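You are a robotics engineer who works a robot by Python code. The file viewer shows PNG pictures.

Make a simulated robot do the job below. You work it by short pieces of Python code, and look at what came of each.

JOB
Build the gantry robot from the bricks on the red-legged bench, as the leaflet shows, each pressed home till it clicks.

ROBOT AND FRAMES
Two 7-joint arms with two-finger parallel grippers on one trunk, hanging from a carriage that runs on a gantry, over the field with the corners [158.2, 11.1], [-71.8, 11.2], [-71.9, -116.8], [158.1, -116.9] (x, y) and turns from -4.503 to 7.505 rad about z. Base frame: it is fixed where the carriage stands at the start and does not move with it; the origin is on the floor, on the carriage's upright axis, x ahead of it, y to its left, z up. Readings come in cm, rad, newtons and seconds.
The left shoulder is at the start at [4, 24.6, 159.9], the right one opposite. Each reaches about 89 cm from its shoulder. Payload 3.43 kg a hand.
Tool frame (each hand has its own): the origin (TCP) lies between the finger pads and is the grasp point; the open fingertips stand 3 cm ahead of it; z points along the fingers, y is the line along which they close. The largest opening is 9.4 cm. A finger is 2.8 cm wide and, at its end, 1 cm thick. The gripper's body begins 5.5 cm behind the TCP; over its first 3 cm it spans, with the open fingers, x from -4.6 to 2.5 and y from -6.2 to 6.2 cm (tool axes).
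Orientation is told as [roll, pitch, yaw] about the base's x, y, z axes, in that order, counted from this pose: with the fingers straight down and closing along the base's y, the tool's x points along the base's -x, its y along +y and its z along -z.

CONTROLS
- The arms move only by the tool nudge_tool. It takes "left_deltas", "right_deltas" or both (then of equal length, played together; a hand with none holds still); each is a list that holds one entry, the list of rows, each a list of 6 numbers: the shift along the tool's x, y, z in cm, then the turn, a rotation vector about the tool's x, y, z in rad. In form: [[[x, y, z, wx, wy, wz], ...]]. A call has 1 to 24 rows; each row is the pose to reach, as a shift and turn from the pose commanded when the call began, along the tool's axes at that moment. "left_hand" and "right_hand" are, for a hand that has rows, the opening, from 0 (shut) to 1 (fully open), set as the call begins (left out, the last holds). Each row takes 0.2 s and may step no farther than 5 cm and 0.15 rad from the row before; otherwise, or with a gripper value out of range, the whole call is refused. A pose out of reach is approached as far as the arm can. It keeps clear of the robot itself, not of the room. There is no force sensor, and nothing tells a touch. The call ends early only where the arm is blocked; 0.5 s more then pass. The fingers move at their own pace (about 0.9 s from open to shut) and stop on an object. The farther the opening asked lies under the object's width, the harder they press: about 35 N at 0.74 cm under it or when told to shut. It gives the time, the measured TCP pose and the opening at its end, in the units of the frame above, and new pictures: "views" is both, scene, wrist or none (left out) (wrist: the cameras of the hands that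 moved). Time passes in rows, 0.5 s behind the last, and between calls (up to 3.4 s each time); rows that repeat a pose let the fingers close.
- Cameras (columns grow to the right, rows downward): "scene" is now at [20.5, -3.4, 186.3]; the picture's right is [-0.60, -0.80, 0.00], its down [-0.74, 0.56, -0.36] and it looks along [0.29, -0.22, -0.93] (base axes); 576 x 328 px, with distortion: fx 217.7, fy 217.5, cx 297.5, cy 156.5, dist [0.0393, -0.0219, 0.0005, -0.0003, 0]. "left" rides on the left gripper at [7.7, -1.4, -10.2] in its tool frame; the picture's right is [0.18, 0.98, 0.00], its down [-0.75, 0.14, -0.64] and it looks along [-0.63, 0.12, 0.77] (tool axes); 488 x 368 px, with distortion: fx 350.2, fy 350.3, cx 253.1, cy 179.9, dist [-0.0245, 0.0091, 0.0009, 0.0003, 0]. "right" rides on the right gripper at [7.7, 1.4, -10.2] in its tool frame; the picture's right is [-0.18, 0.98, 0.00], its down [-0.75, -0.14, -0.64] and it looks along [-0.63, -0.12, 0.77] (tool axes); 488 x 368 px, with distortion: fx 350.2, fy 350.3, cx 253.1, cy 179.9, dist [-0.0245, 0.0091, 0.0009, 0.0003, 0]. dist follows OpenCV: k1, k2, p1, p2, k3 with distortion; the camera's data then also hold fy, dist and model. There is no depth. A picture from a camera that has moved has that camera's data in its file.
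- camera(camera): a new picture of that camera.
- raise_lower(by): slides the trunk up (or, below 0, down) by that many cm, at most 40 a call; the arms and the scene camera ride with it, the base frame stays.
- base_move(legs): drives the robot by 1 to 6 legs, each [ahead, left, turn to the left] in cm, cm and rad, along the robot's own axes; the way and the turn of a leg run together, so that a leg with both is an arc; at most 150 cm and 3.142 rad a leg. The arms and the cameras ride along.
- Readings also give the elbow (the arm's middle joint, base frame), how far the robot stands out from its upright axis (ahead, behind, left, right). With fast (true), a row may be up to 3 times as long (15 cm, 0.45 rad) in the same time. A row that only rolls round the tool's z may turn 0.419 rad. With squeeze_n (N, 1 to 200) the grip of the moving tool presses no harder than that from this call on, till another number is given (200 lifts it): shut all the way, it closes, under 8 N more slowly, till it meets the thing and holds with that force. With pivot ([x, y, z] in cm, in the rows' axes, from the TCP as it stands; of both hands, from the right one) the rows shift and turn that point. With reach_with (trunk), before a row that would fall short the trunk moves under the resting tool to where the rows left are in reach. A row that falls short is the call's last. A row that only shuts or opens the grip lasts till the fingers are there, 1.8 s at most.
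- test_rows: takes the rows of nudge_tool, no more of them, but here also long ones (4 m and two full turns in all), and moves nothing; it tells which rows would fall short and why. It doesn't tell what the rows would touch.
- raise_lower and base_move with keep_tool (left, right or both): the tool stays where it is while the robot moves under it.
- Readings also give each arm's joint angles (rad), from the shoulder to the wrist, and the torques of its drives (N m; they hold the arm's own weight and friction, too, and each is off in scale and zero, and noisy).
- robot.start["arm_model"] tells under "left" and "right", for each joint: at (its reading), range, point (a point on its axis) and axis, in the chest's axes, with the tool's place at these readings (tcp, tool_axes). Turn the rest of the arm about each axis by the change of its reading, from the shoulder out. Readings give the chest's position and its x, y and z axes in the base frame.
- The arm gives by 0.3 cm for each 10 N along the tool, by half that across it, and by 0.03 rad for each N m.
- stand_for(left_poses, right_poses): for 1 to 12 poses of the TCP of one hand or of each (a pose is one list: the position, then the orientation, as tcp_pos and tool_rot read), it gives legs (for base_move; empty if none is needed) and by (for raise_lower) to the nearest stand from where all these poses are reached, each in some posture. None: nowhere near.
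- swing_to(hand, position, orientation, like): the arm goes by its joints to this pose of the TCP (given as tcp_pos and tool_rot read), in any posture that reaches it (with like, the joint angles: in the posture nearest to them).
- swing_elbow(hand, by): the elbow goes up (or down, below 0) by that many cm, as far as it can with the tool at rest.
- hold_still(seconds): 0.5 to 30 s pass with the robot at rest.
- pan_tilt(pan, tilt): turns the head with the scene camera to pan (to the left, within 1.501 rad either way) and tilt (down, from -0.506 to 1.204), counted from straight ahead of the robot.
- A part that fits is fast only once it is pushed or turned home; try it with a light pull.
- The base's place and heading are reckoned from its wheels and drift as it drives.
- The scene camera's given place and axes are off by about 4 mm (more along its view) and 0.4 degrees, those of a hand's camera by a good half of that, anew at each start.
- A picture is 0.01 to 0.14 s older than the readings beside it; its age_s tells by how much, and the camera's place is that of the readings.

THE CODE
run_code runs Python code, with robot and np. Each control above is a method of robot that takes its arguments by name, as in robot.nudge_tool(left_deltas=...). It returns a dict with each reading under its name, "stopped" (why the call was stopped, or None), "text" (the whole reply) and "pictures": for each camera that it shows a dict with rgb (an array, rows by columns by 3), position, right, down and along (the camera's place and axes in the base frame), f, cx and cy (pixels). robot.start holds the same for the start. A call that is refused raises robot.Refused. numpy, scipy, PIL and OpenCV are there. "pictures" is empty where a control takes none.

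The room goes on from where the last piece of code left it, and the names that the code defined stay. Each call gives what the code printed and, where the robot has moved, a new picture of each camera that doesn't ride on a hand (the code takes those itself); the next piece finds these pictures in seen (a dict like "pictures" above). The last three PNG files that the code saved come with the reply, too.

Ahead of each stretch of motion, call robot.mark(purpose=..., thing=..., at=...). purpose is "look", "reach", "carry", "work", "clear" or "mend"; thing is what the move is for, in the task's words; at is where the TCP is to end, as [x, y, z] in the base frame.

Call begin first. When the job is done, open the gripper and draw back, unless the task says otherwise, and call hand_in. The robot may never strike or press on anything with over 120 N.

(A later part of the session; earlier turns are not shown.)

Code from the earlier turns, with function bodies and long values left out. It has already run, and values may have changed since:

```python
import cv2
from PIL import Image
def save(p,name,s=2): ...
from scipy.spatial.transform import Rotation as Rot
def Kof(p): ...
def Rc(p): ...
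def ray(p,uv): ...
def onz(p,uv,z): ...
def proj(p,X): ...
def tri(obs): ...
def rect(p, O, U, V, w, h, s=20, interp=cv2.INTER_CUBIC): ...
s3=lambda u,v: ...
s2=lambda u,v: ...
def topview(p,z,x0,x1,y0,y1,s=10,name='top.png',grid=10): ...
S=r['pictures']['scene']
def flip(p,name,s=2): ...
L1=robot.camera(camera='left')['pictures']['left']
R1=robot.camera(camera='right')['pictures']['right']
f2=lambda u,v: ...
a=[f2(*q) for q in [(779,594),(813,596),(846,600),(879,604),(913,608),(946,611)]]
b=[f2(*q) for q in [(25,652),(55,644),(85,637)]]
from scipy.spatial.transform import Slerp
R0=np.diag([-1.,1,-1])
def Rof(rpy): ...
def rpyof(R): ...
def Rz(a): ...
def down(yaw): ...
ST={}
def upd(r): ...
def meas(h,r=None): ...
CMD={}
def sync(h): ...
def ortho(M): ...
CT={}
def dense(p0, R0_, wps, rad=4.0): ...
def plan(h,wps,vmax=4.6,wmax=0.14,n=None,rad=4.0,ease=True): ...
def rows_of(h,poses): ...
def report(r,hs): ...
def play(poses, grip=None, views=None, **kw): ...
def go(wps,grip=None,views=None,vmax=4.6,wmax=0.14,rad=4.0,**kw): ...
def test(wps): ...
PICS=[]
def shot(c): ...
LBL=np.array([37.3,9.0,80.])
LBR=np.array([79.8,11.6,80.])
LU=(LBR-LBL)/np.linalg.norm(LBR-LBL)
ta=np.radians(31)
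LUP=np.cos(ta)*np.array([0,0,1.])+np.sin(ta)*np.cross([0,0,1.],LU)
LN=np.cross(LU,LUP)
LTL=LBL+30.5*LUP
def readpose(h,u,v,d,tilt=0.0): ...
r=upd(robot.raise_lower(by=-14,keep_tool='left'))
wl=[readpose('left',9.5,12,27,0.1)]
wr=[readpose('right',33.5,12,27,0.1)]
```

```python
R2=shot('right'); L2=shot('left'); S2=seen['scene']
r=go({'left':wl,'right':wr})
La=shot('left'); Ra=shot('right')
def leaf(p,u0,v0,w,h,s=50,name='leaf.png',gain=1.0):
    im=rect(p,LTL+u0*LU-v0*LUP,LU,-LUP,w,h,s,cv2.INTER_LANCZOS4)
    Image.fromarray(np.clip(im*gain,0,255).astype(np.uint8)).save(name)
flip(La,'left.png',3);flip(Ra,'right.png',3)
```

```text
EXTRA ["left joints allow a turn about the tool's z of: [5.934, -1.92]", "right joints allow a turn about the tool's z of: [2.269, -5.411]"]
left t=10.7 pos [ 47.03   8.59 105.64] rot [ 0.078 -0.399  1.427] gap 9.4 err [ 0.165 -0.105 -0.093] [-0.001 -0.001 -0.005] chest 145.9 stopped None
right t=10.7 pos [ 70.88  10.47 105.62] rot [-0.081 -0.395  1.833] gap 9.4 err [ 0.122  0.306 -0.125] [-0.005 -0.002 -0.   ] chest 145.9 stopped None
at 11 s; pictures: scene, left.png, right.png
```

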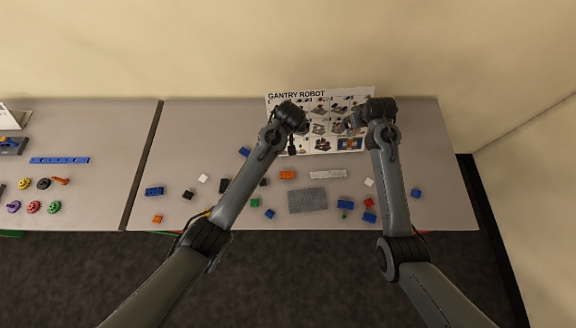

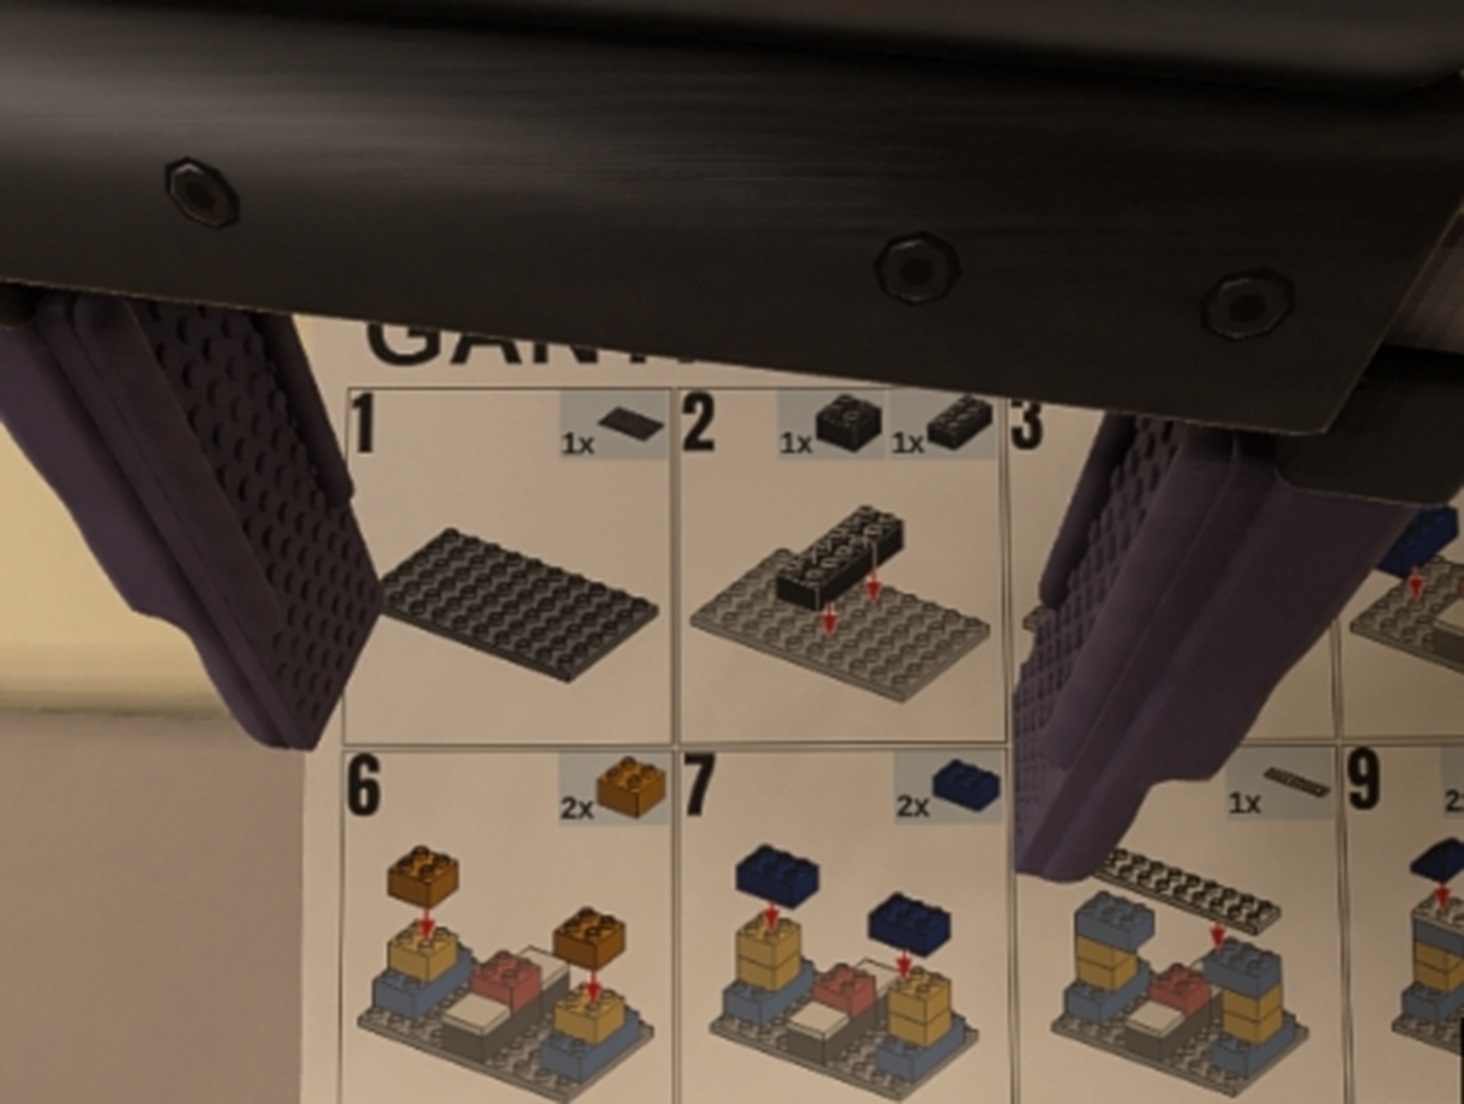

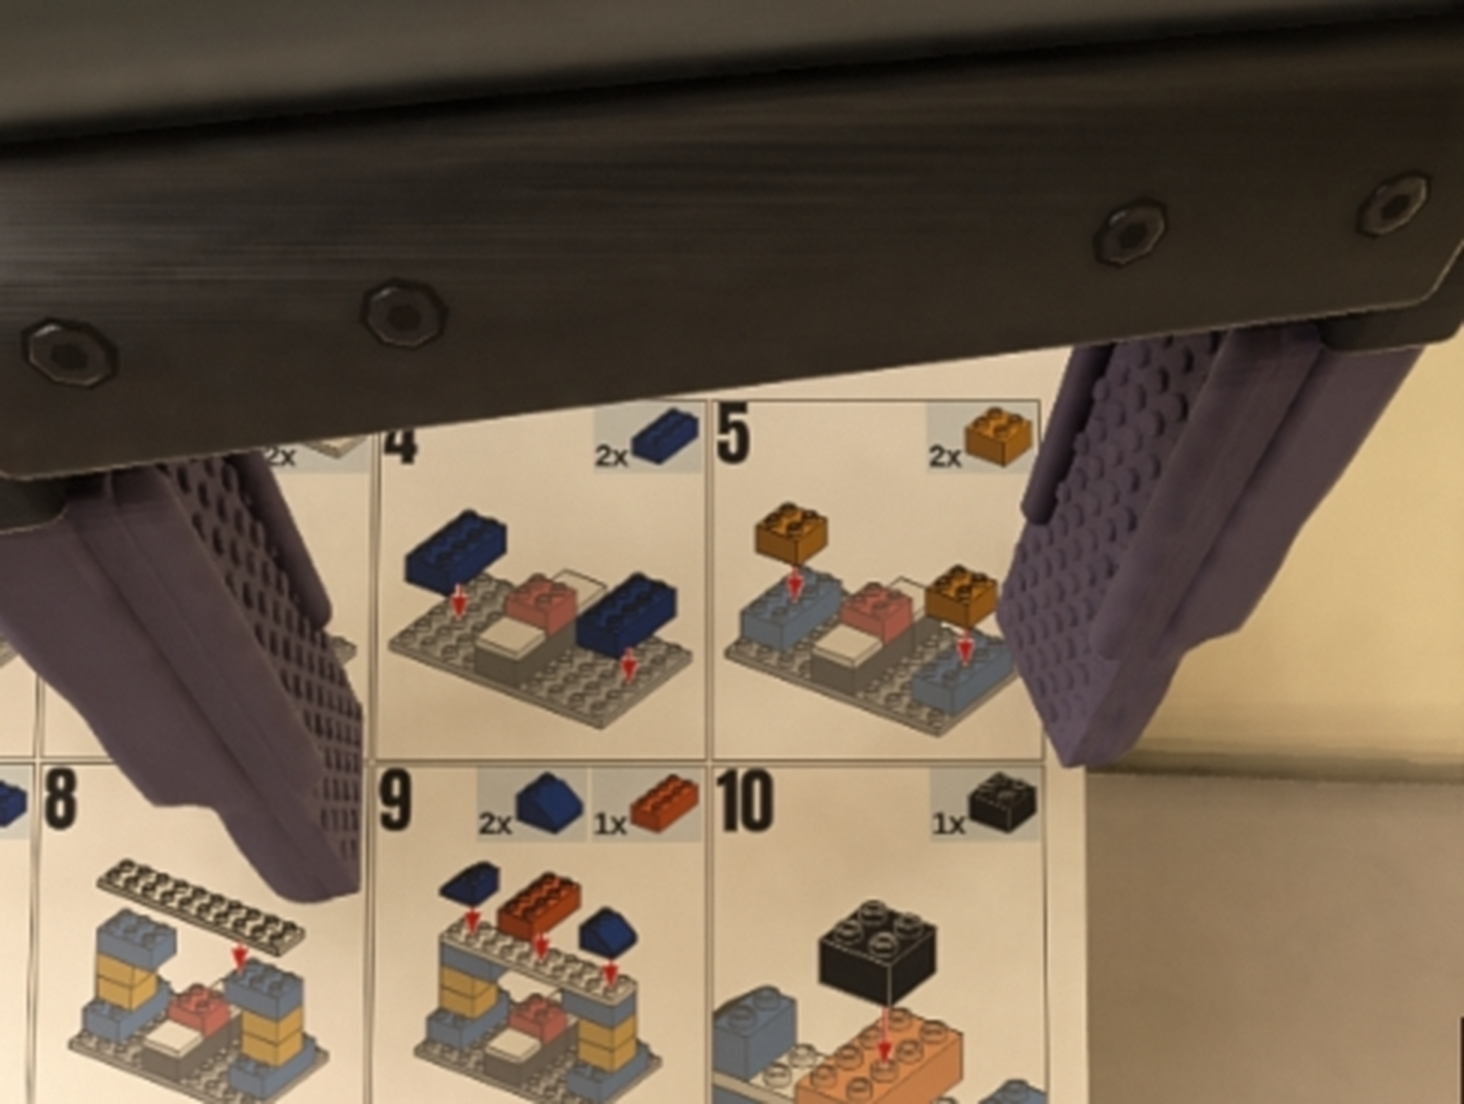

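```python
wl=[readpose('left',9.5,21.5,26,0.1)]; wr=[readpose('right',31,21.5,26,0.1)]
robot.mark(purpose='look',thing='leaflet',at=list(map(float,wl[0][0])))
r=go({'left':wl,'right':wr})
Lb=shot('left'); Rb=shot('right')
flip(Lb,'left.png',3);flip(Rb,'right.png',3)
```

```text
EXTRA ["left joints allow a turn about the tool's z of: [5.934, -1.222]", "right joints allow a turn about the tool's z of: [0.873, -5.411]"]
left t=12.0 pos [47.34  4.68 96.93] rot [ 0.078 -0.399  1.429] gap 9.4 err [ 0.225  0.068 -0.062] [-0.001 -0.001 -0.003] chest 145.9 stopped None
right t=12.0 pos [68.66  6.12 97.06] rot [-0.081 -0.395  1.833] gap 9.4 err [0.147 0.193 0.056] [-0.005 -0.002 -0.   ] chest 145.9 stopped None
at 12 s; pictures: scene, left.png, right.png
```

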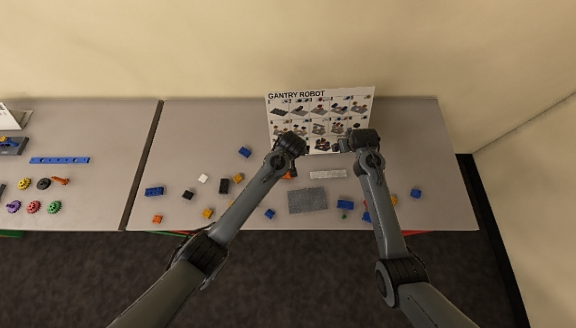

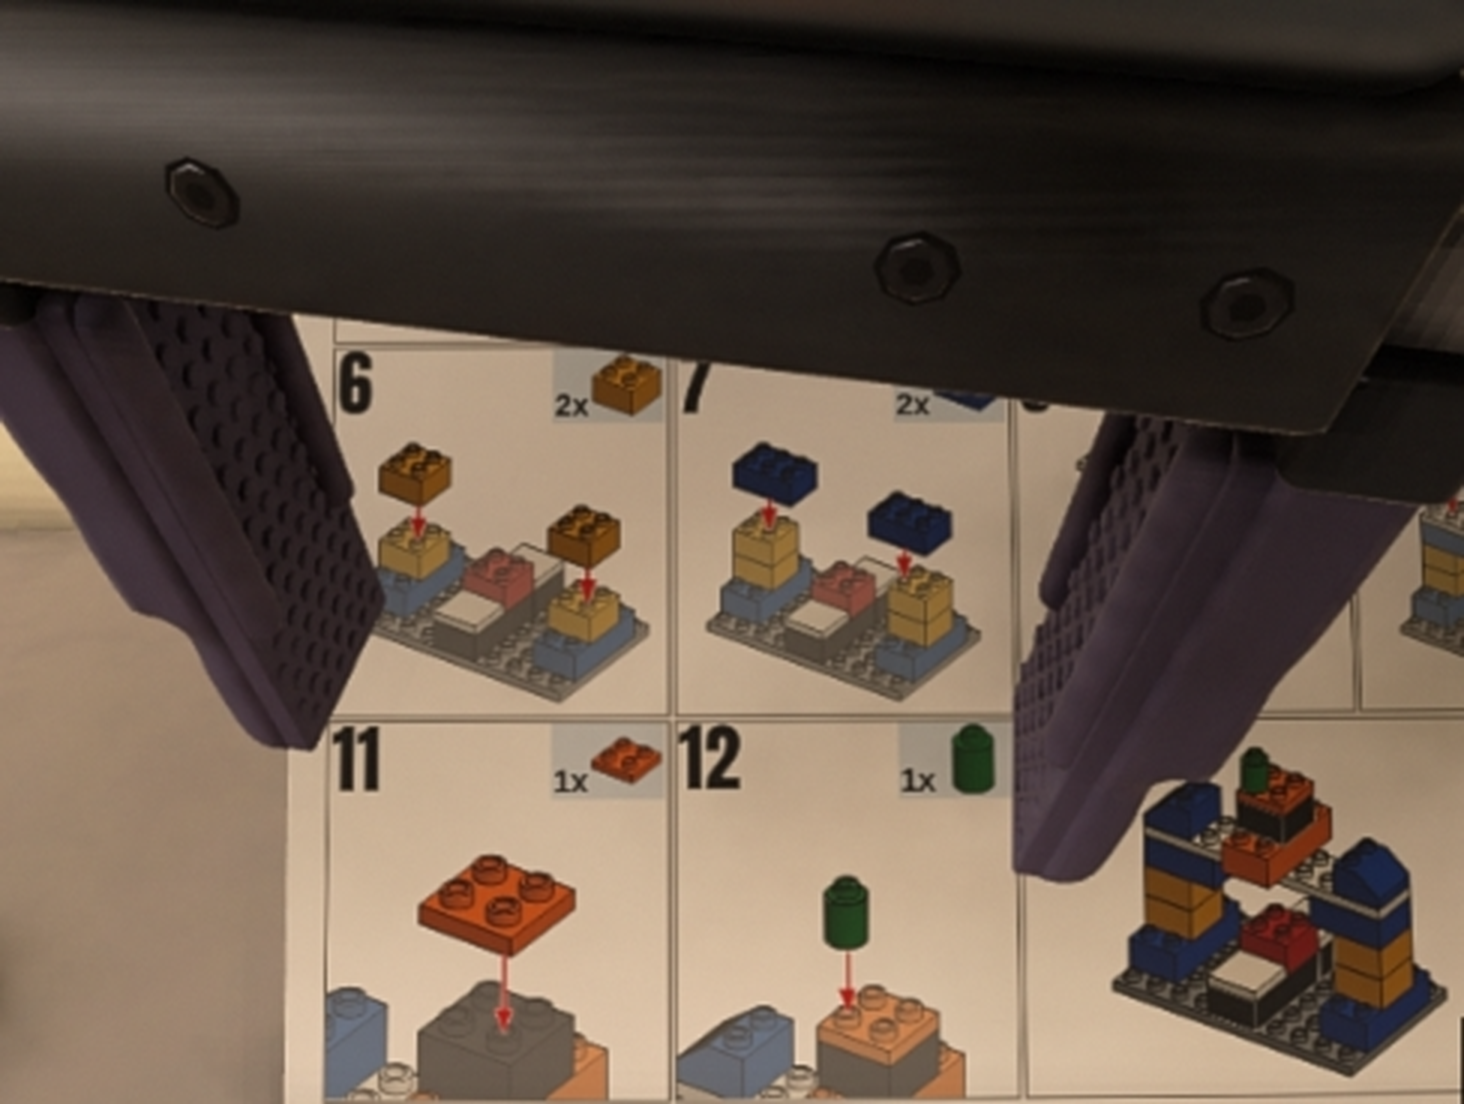

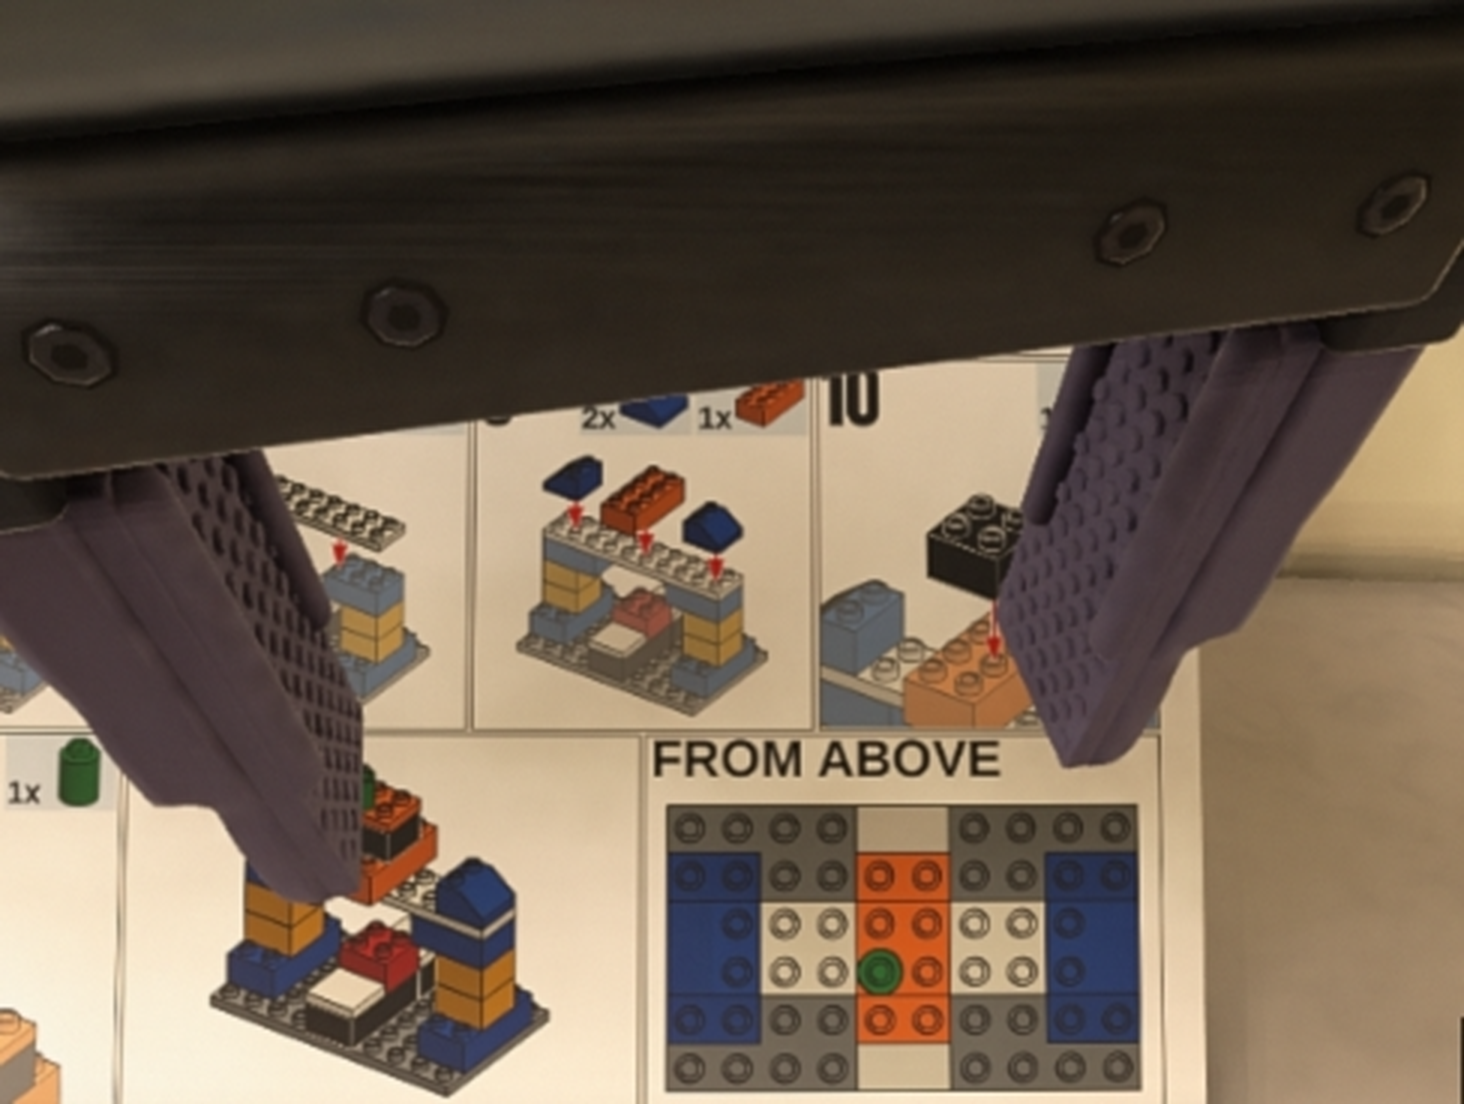

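```python
def crop(p,x0,y0,x1,y1,s=8,gain=1.0,gamma=1.0):
    # coords in flipped original px
    a=p['rgb'][::-1,::-1][int(y0):int(y1),int(x0):int(x1)].astype(np.float32)/255
    a=cv2.resize(a,None,fx=s,fy=s,interpolation=cv2.INTER_LANCZOS4)
    return (np.clip(np.clip(a*gain,0,1)**gamma,0,1)*255).astype(np.uint8)
Image.fromarray(crop(La,222,125,340,245,10,1.3,.7)).save('a.png')
Image.fromarray(crop(Lb,365,240,488,365,10,1.3,.7)).save('b.png')
Image.fromarray(crop(Rb,60,245,190,368,10,1.0,.7)).save('c.png')
```

```text
at 12 s; pictures: a.png, b.png, c.png
```

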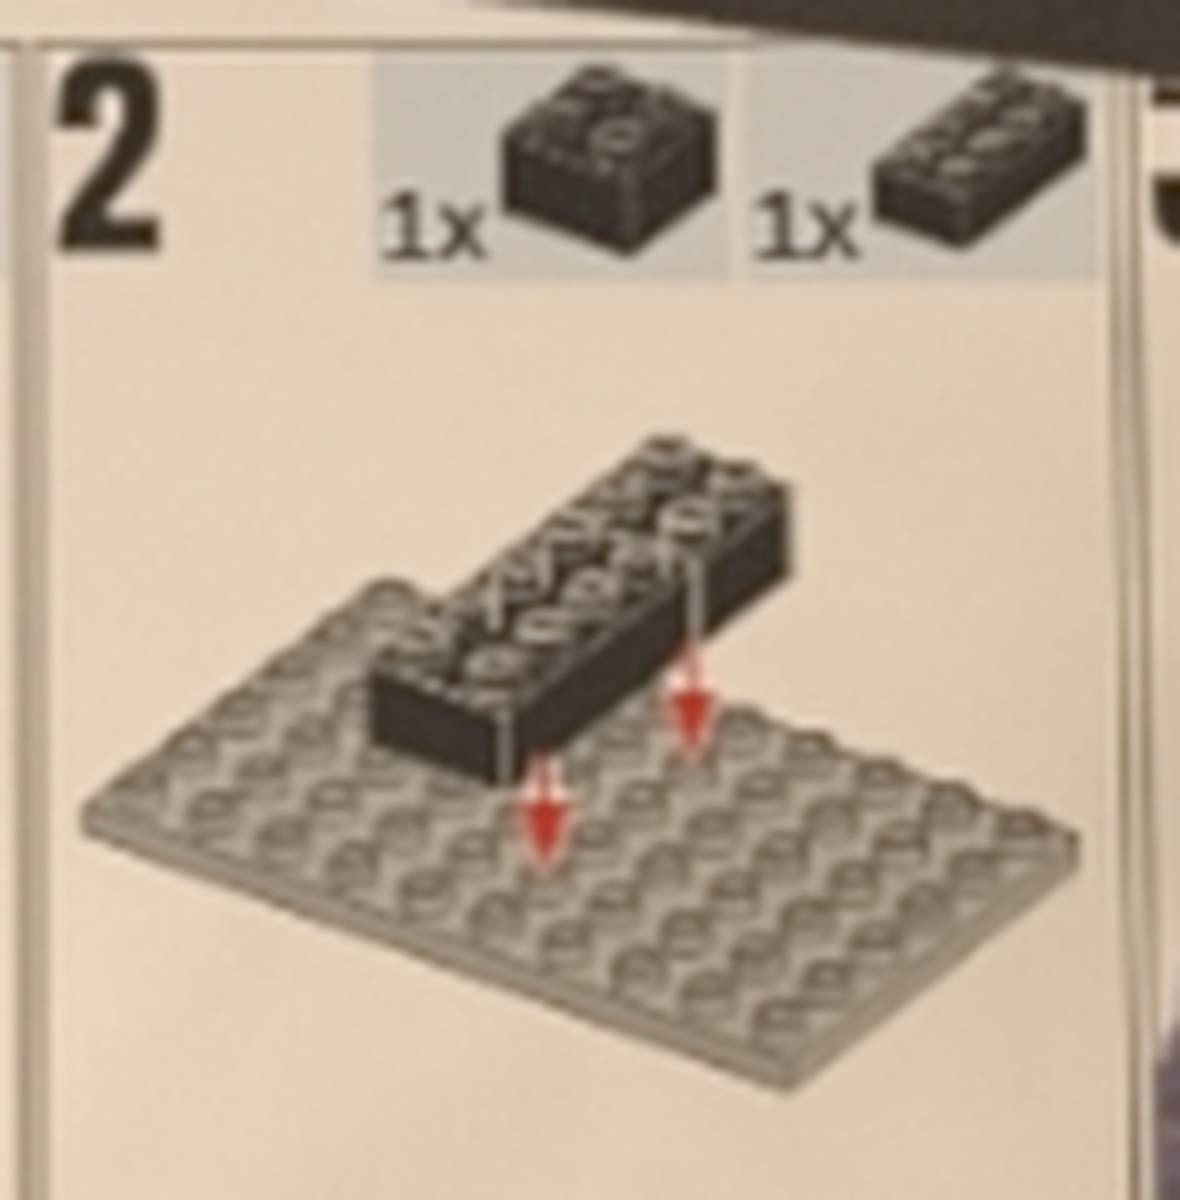

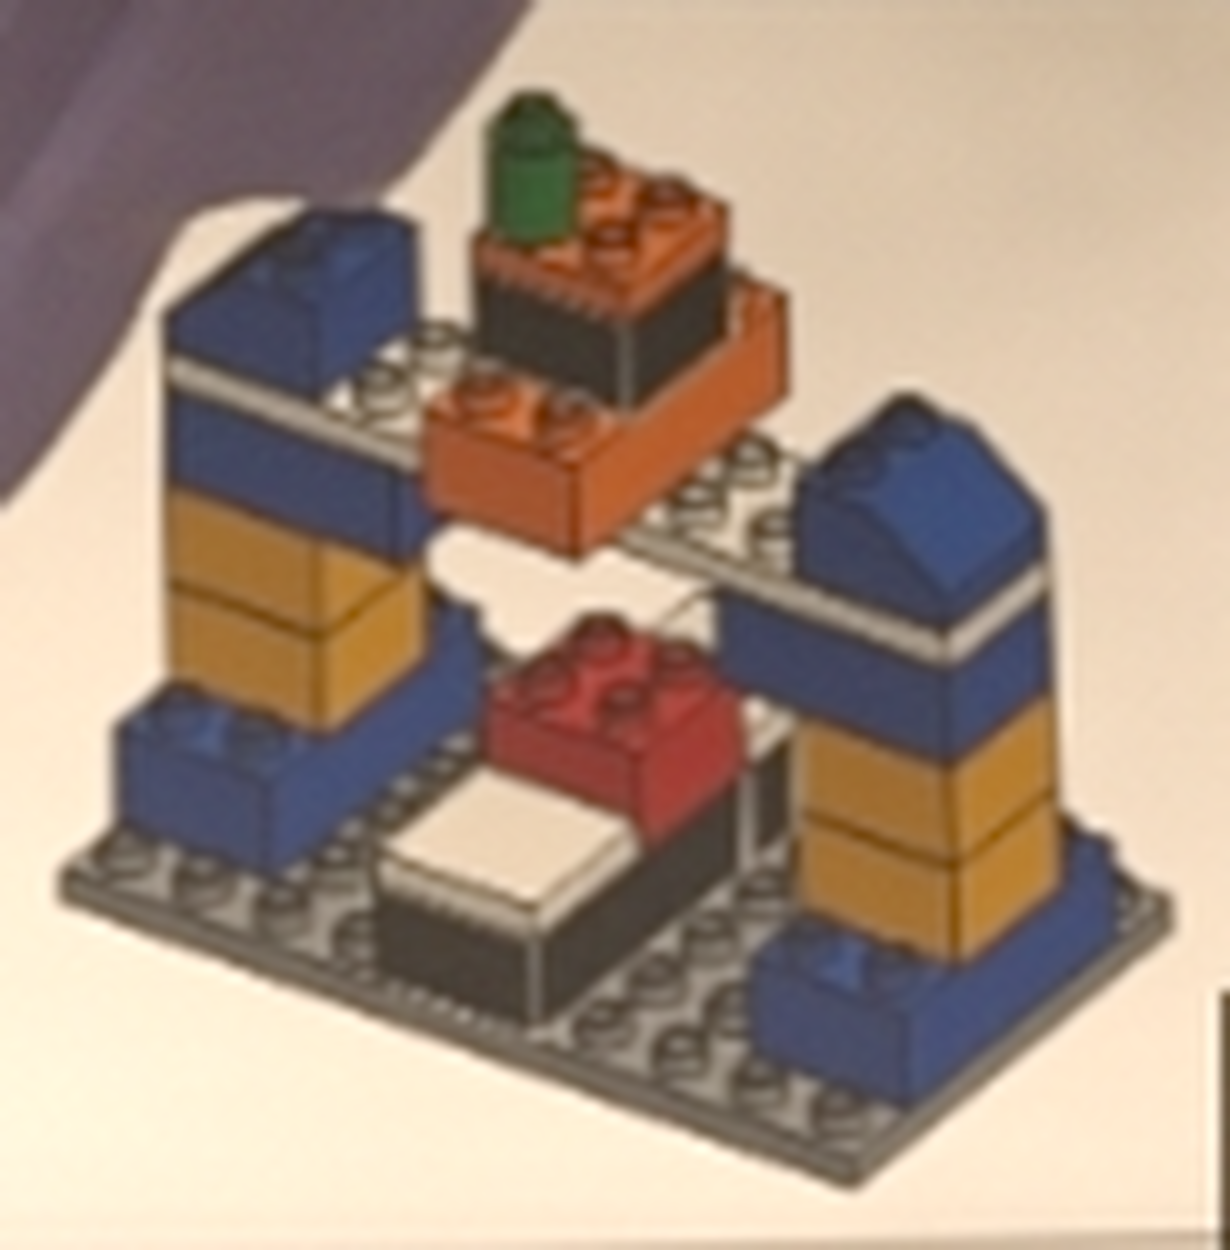

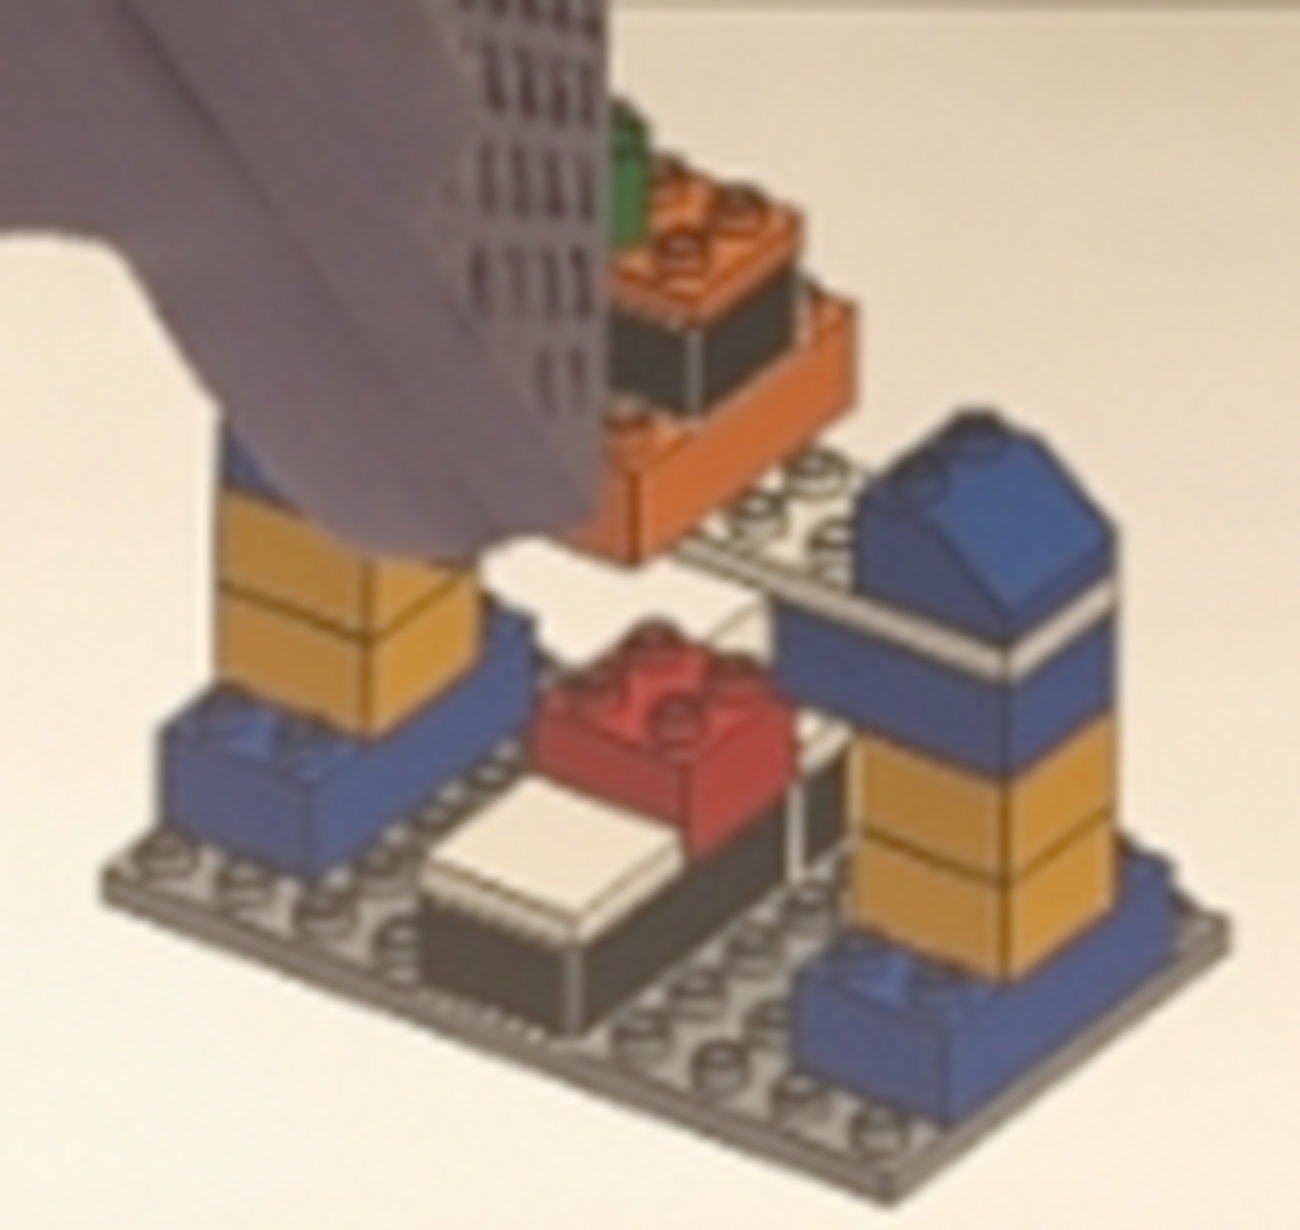

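```python
S3=seen['scene']
a=topview(S3,81.5,-22,112,-26,18,12,None,5); b=topview(S2,81.5,-22,112,-26,18,12,None,5)
Image.fromarray(np.vstack([a,b])).save('top.png')
a=topview(L2,81.92,5,75,-12,18,20,None,5); b=topview(R2,81.92,55,125,-12,18,20,None,5)
Image.fromarray(np.vstack([a,b])).save('top2.png')
print(ST['r']['text'])
```

```text
time: 12.0
left_tcp_pos: [47.34, 4.68, 96.93]
left_tool_rot: [0.078, -0.399, 1.429]
left_finger_gap: 9.4
left_joint angles: [0.464, -0.026, -0.654, 1.196, 0.009, -1.271, 0.511]
left_joint torques: [20.97, -5.01, 1.96, 11.51, 0.25, 0.21, -0.05]
left_elbow: [27.47, -33.01, 116.67]
right_tcp_pos: [68.66, 6.12, 97.06]
right_tool_rot: [-0.081, -0.395, 1.833]
right_finger_gap: 9.4
right_joint angles: [0.295, -0.023, -0.115, 1.365, 0.045, -1.258, -0.171]
right_joint torques: [16.94, -2.12, 0.48, 9.0, -0.08, 0.35, -0.02]
right_elbow: [73.0, -37.28, 114.31]
left joints allow a turn about the tool's z of: [5.934, -1.222]
right joints allow a turn about the tool's z of: [0.873, -5.411]
trunk travel left (down, up): [-61.2, 16.9]
robot x, y, heading: [49.67, -54.25, 1.572]
stands out: [63.9, 9.4, 31.4, 30.5]
chest position: [49.49, -54.26, 145.9]
chest axes: [[-0.0026, 1.0, 0.0001], [-1.0, -0.0026, 0.0], [0.0, -0.0001, 1.0]]
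head pan, tilt: [-0.002, 1.152]
at 12 s; pictures: top.png, top2.png
```

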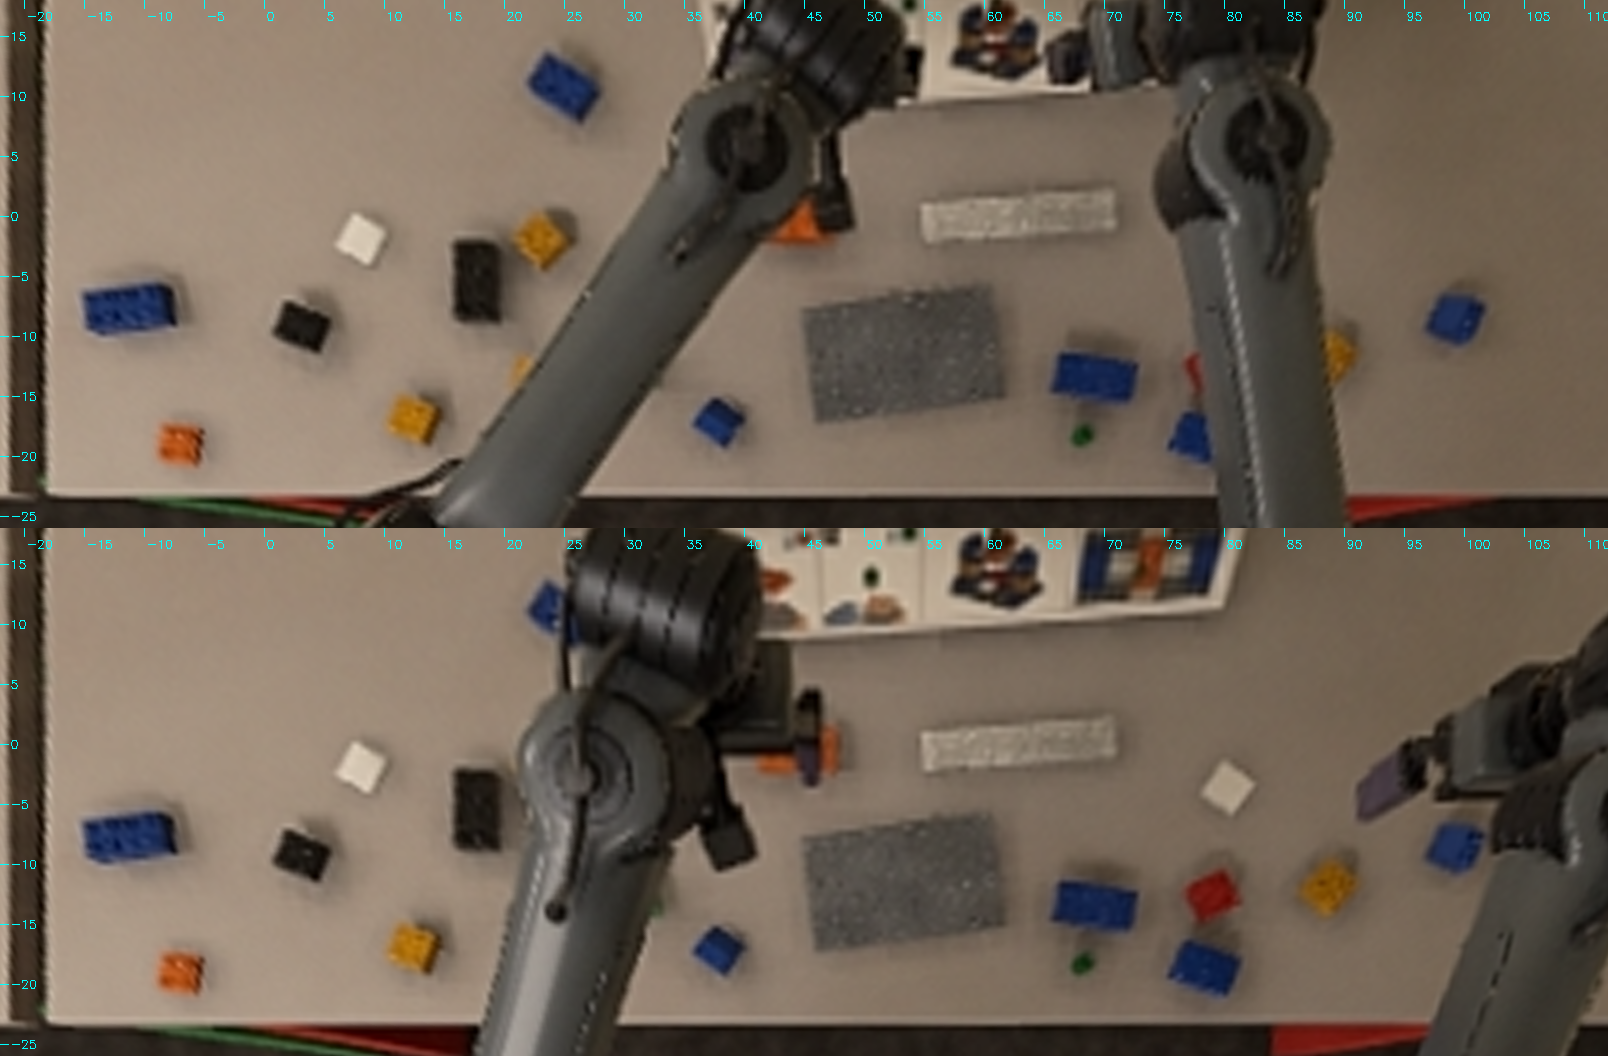

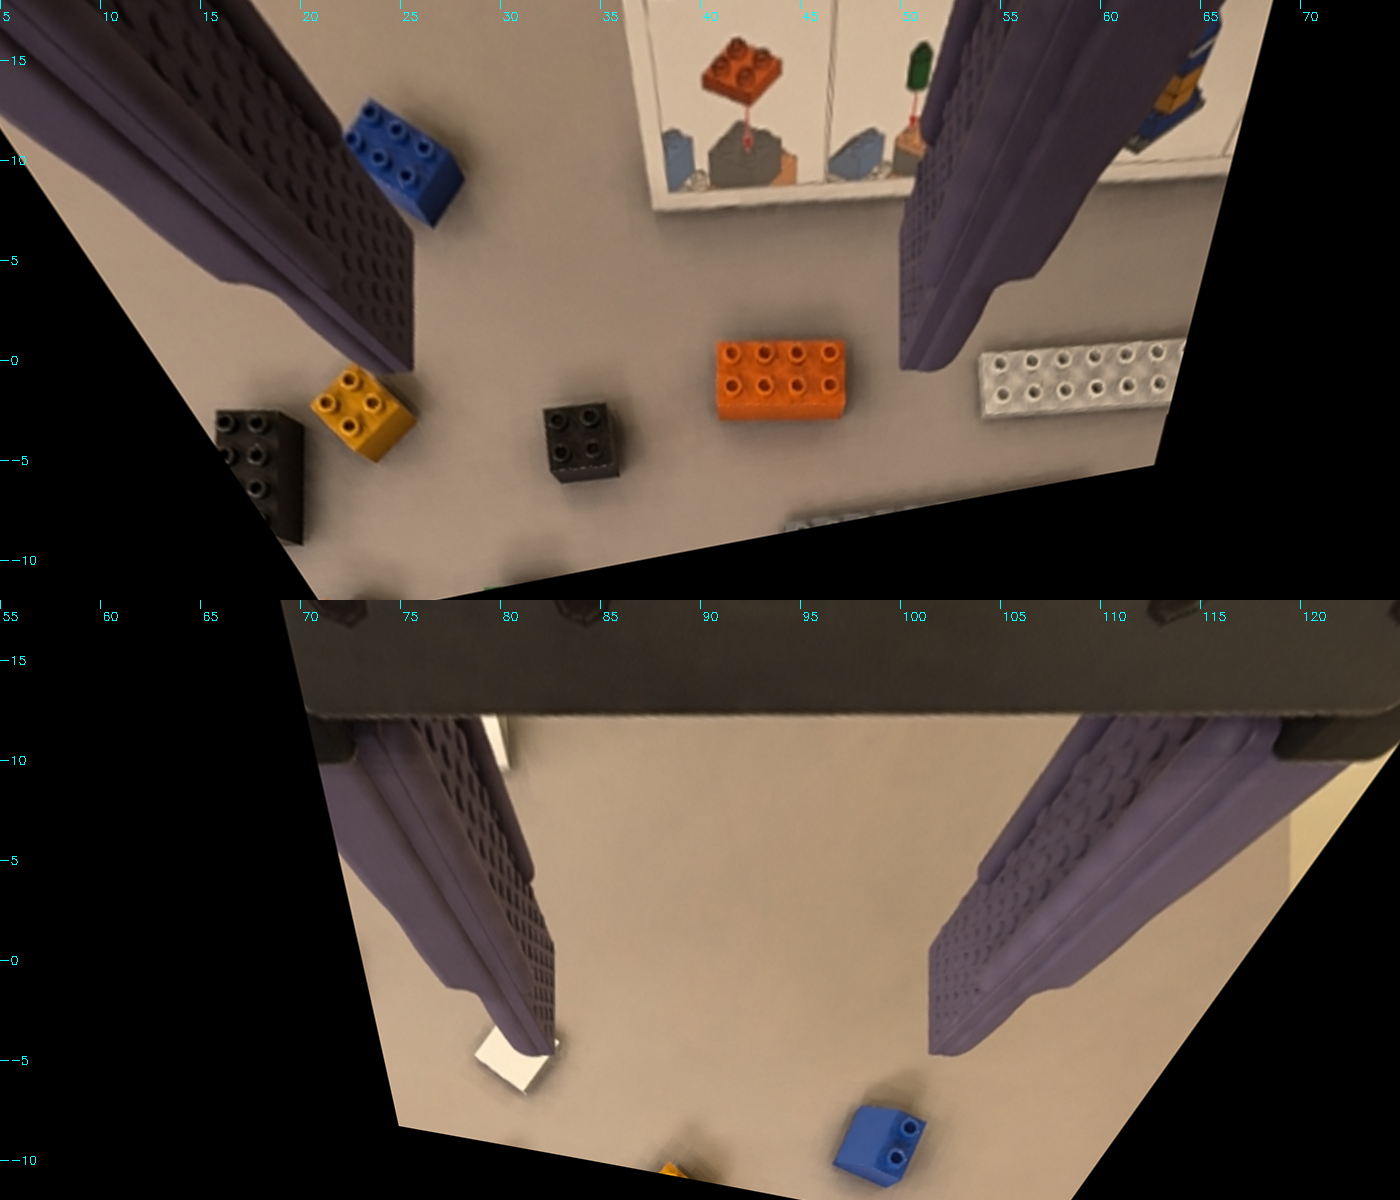

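```python
H=np.pi/2
def mark(p,t,at): robot.mark(purpose=p,thing=t,at=[float(round(x,2)) for x in at])
# better estimate of the commanded pose from the mean offsets seen
CMD['left']=(CMD['left'][0]+[.15,0,-.05],CMD['left'][1]); CMD['right']=(CMD['right'][0]+[.1,.15,-.03],CMD['right'][1])
mark('reach','black 2x2 brick',[34,-3.9,83.6])
r=go({'left':[([34.0,-3.9,98.5],down(H+.09))],'right':[([78.7,-12.4,98.5],down(H+.38))]},grip={'left':.53,'right':.51})
Lc=shot('left'); Rc_=shot('right')
r=upd(robot.raise_lower(by=-9))
for h in CMD: CMD[h]=(CMD[h][0]+[0,0,-9],CMD[h][1])
report(r,['left','right'])
Ld=shot('left'); Rd=shot('right')
flip(Ld,'left.png',3);flip(Rd,'right.png',3)
Image.fromarray(np.hstack([crop(Lc,0,0,488,368,2),crop(Rc_,0,0,488,368,2)])).save('a.png')
```

```text
EXTRA ["left joints allow a turn about the tool's z of: [0.524, -3.665]", "right joints allow a turn about the tool's z of: [0.0, -2.793]"]
left t=14.0 pos [33.65 -3.91 98.29] rot [-0.005  0.007  1.656] gap 4.97 err [-0.35 -0.01 -0.21] [-0.007 -0.006 -0.005] chest 145.87 stopped None
right t=14.0 pos [ 78.52 -12.67  98.52] rot [ 0.006 -0.003  1.955] gap 4.84 err [-0.18 -0.27  0.02] [0.001 0.007 0.004] chest 145.87 stopped None
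left t=15.6 pos [33.75 -3.85 89.41] rot [-0.003  0.005  1.656] gap 4.97 err [-0.25  0.05 -0.09] [-0.005 -0.003 -0.005] chest 136.8 stopped None
right t=15.6 pos [ 78.44 -12.6   89.45] rot [ 0.004 -0.001  1.955] gap 4.84 err [-0.26 -0.2  -0.05] [-0.001  0.004  0.004] chest 136.8 stopped None
at 16 s; pictures: scene, left.png, right.png, a.png
```

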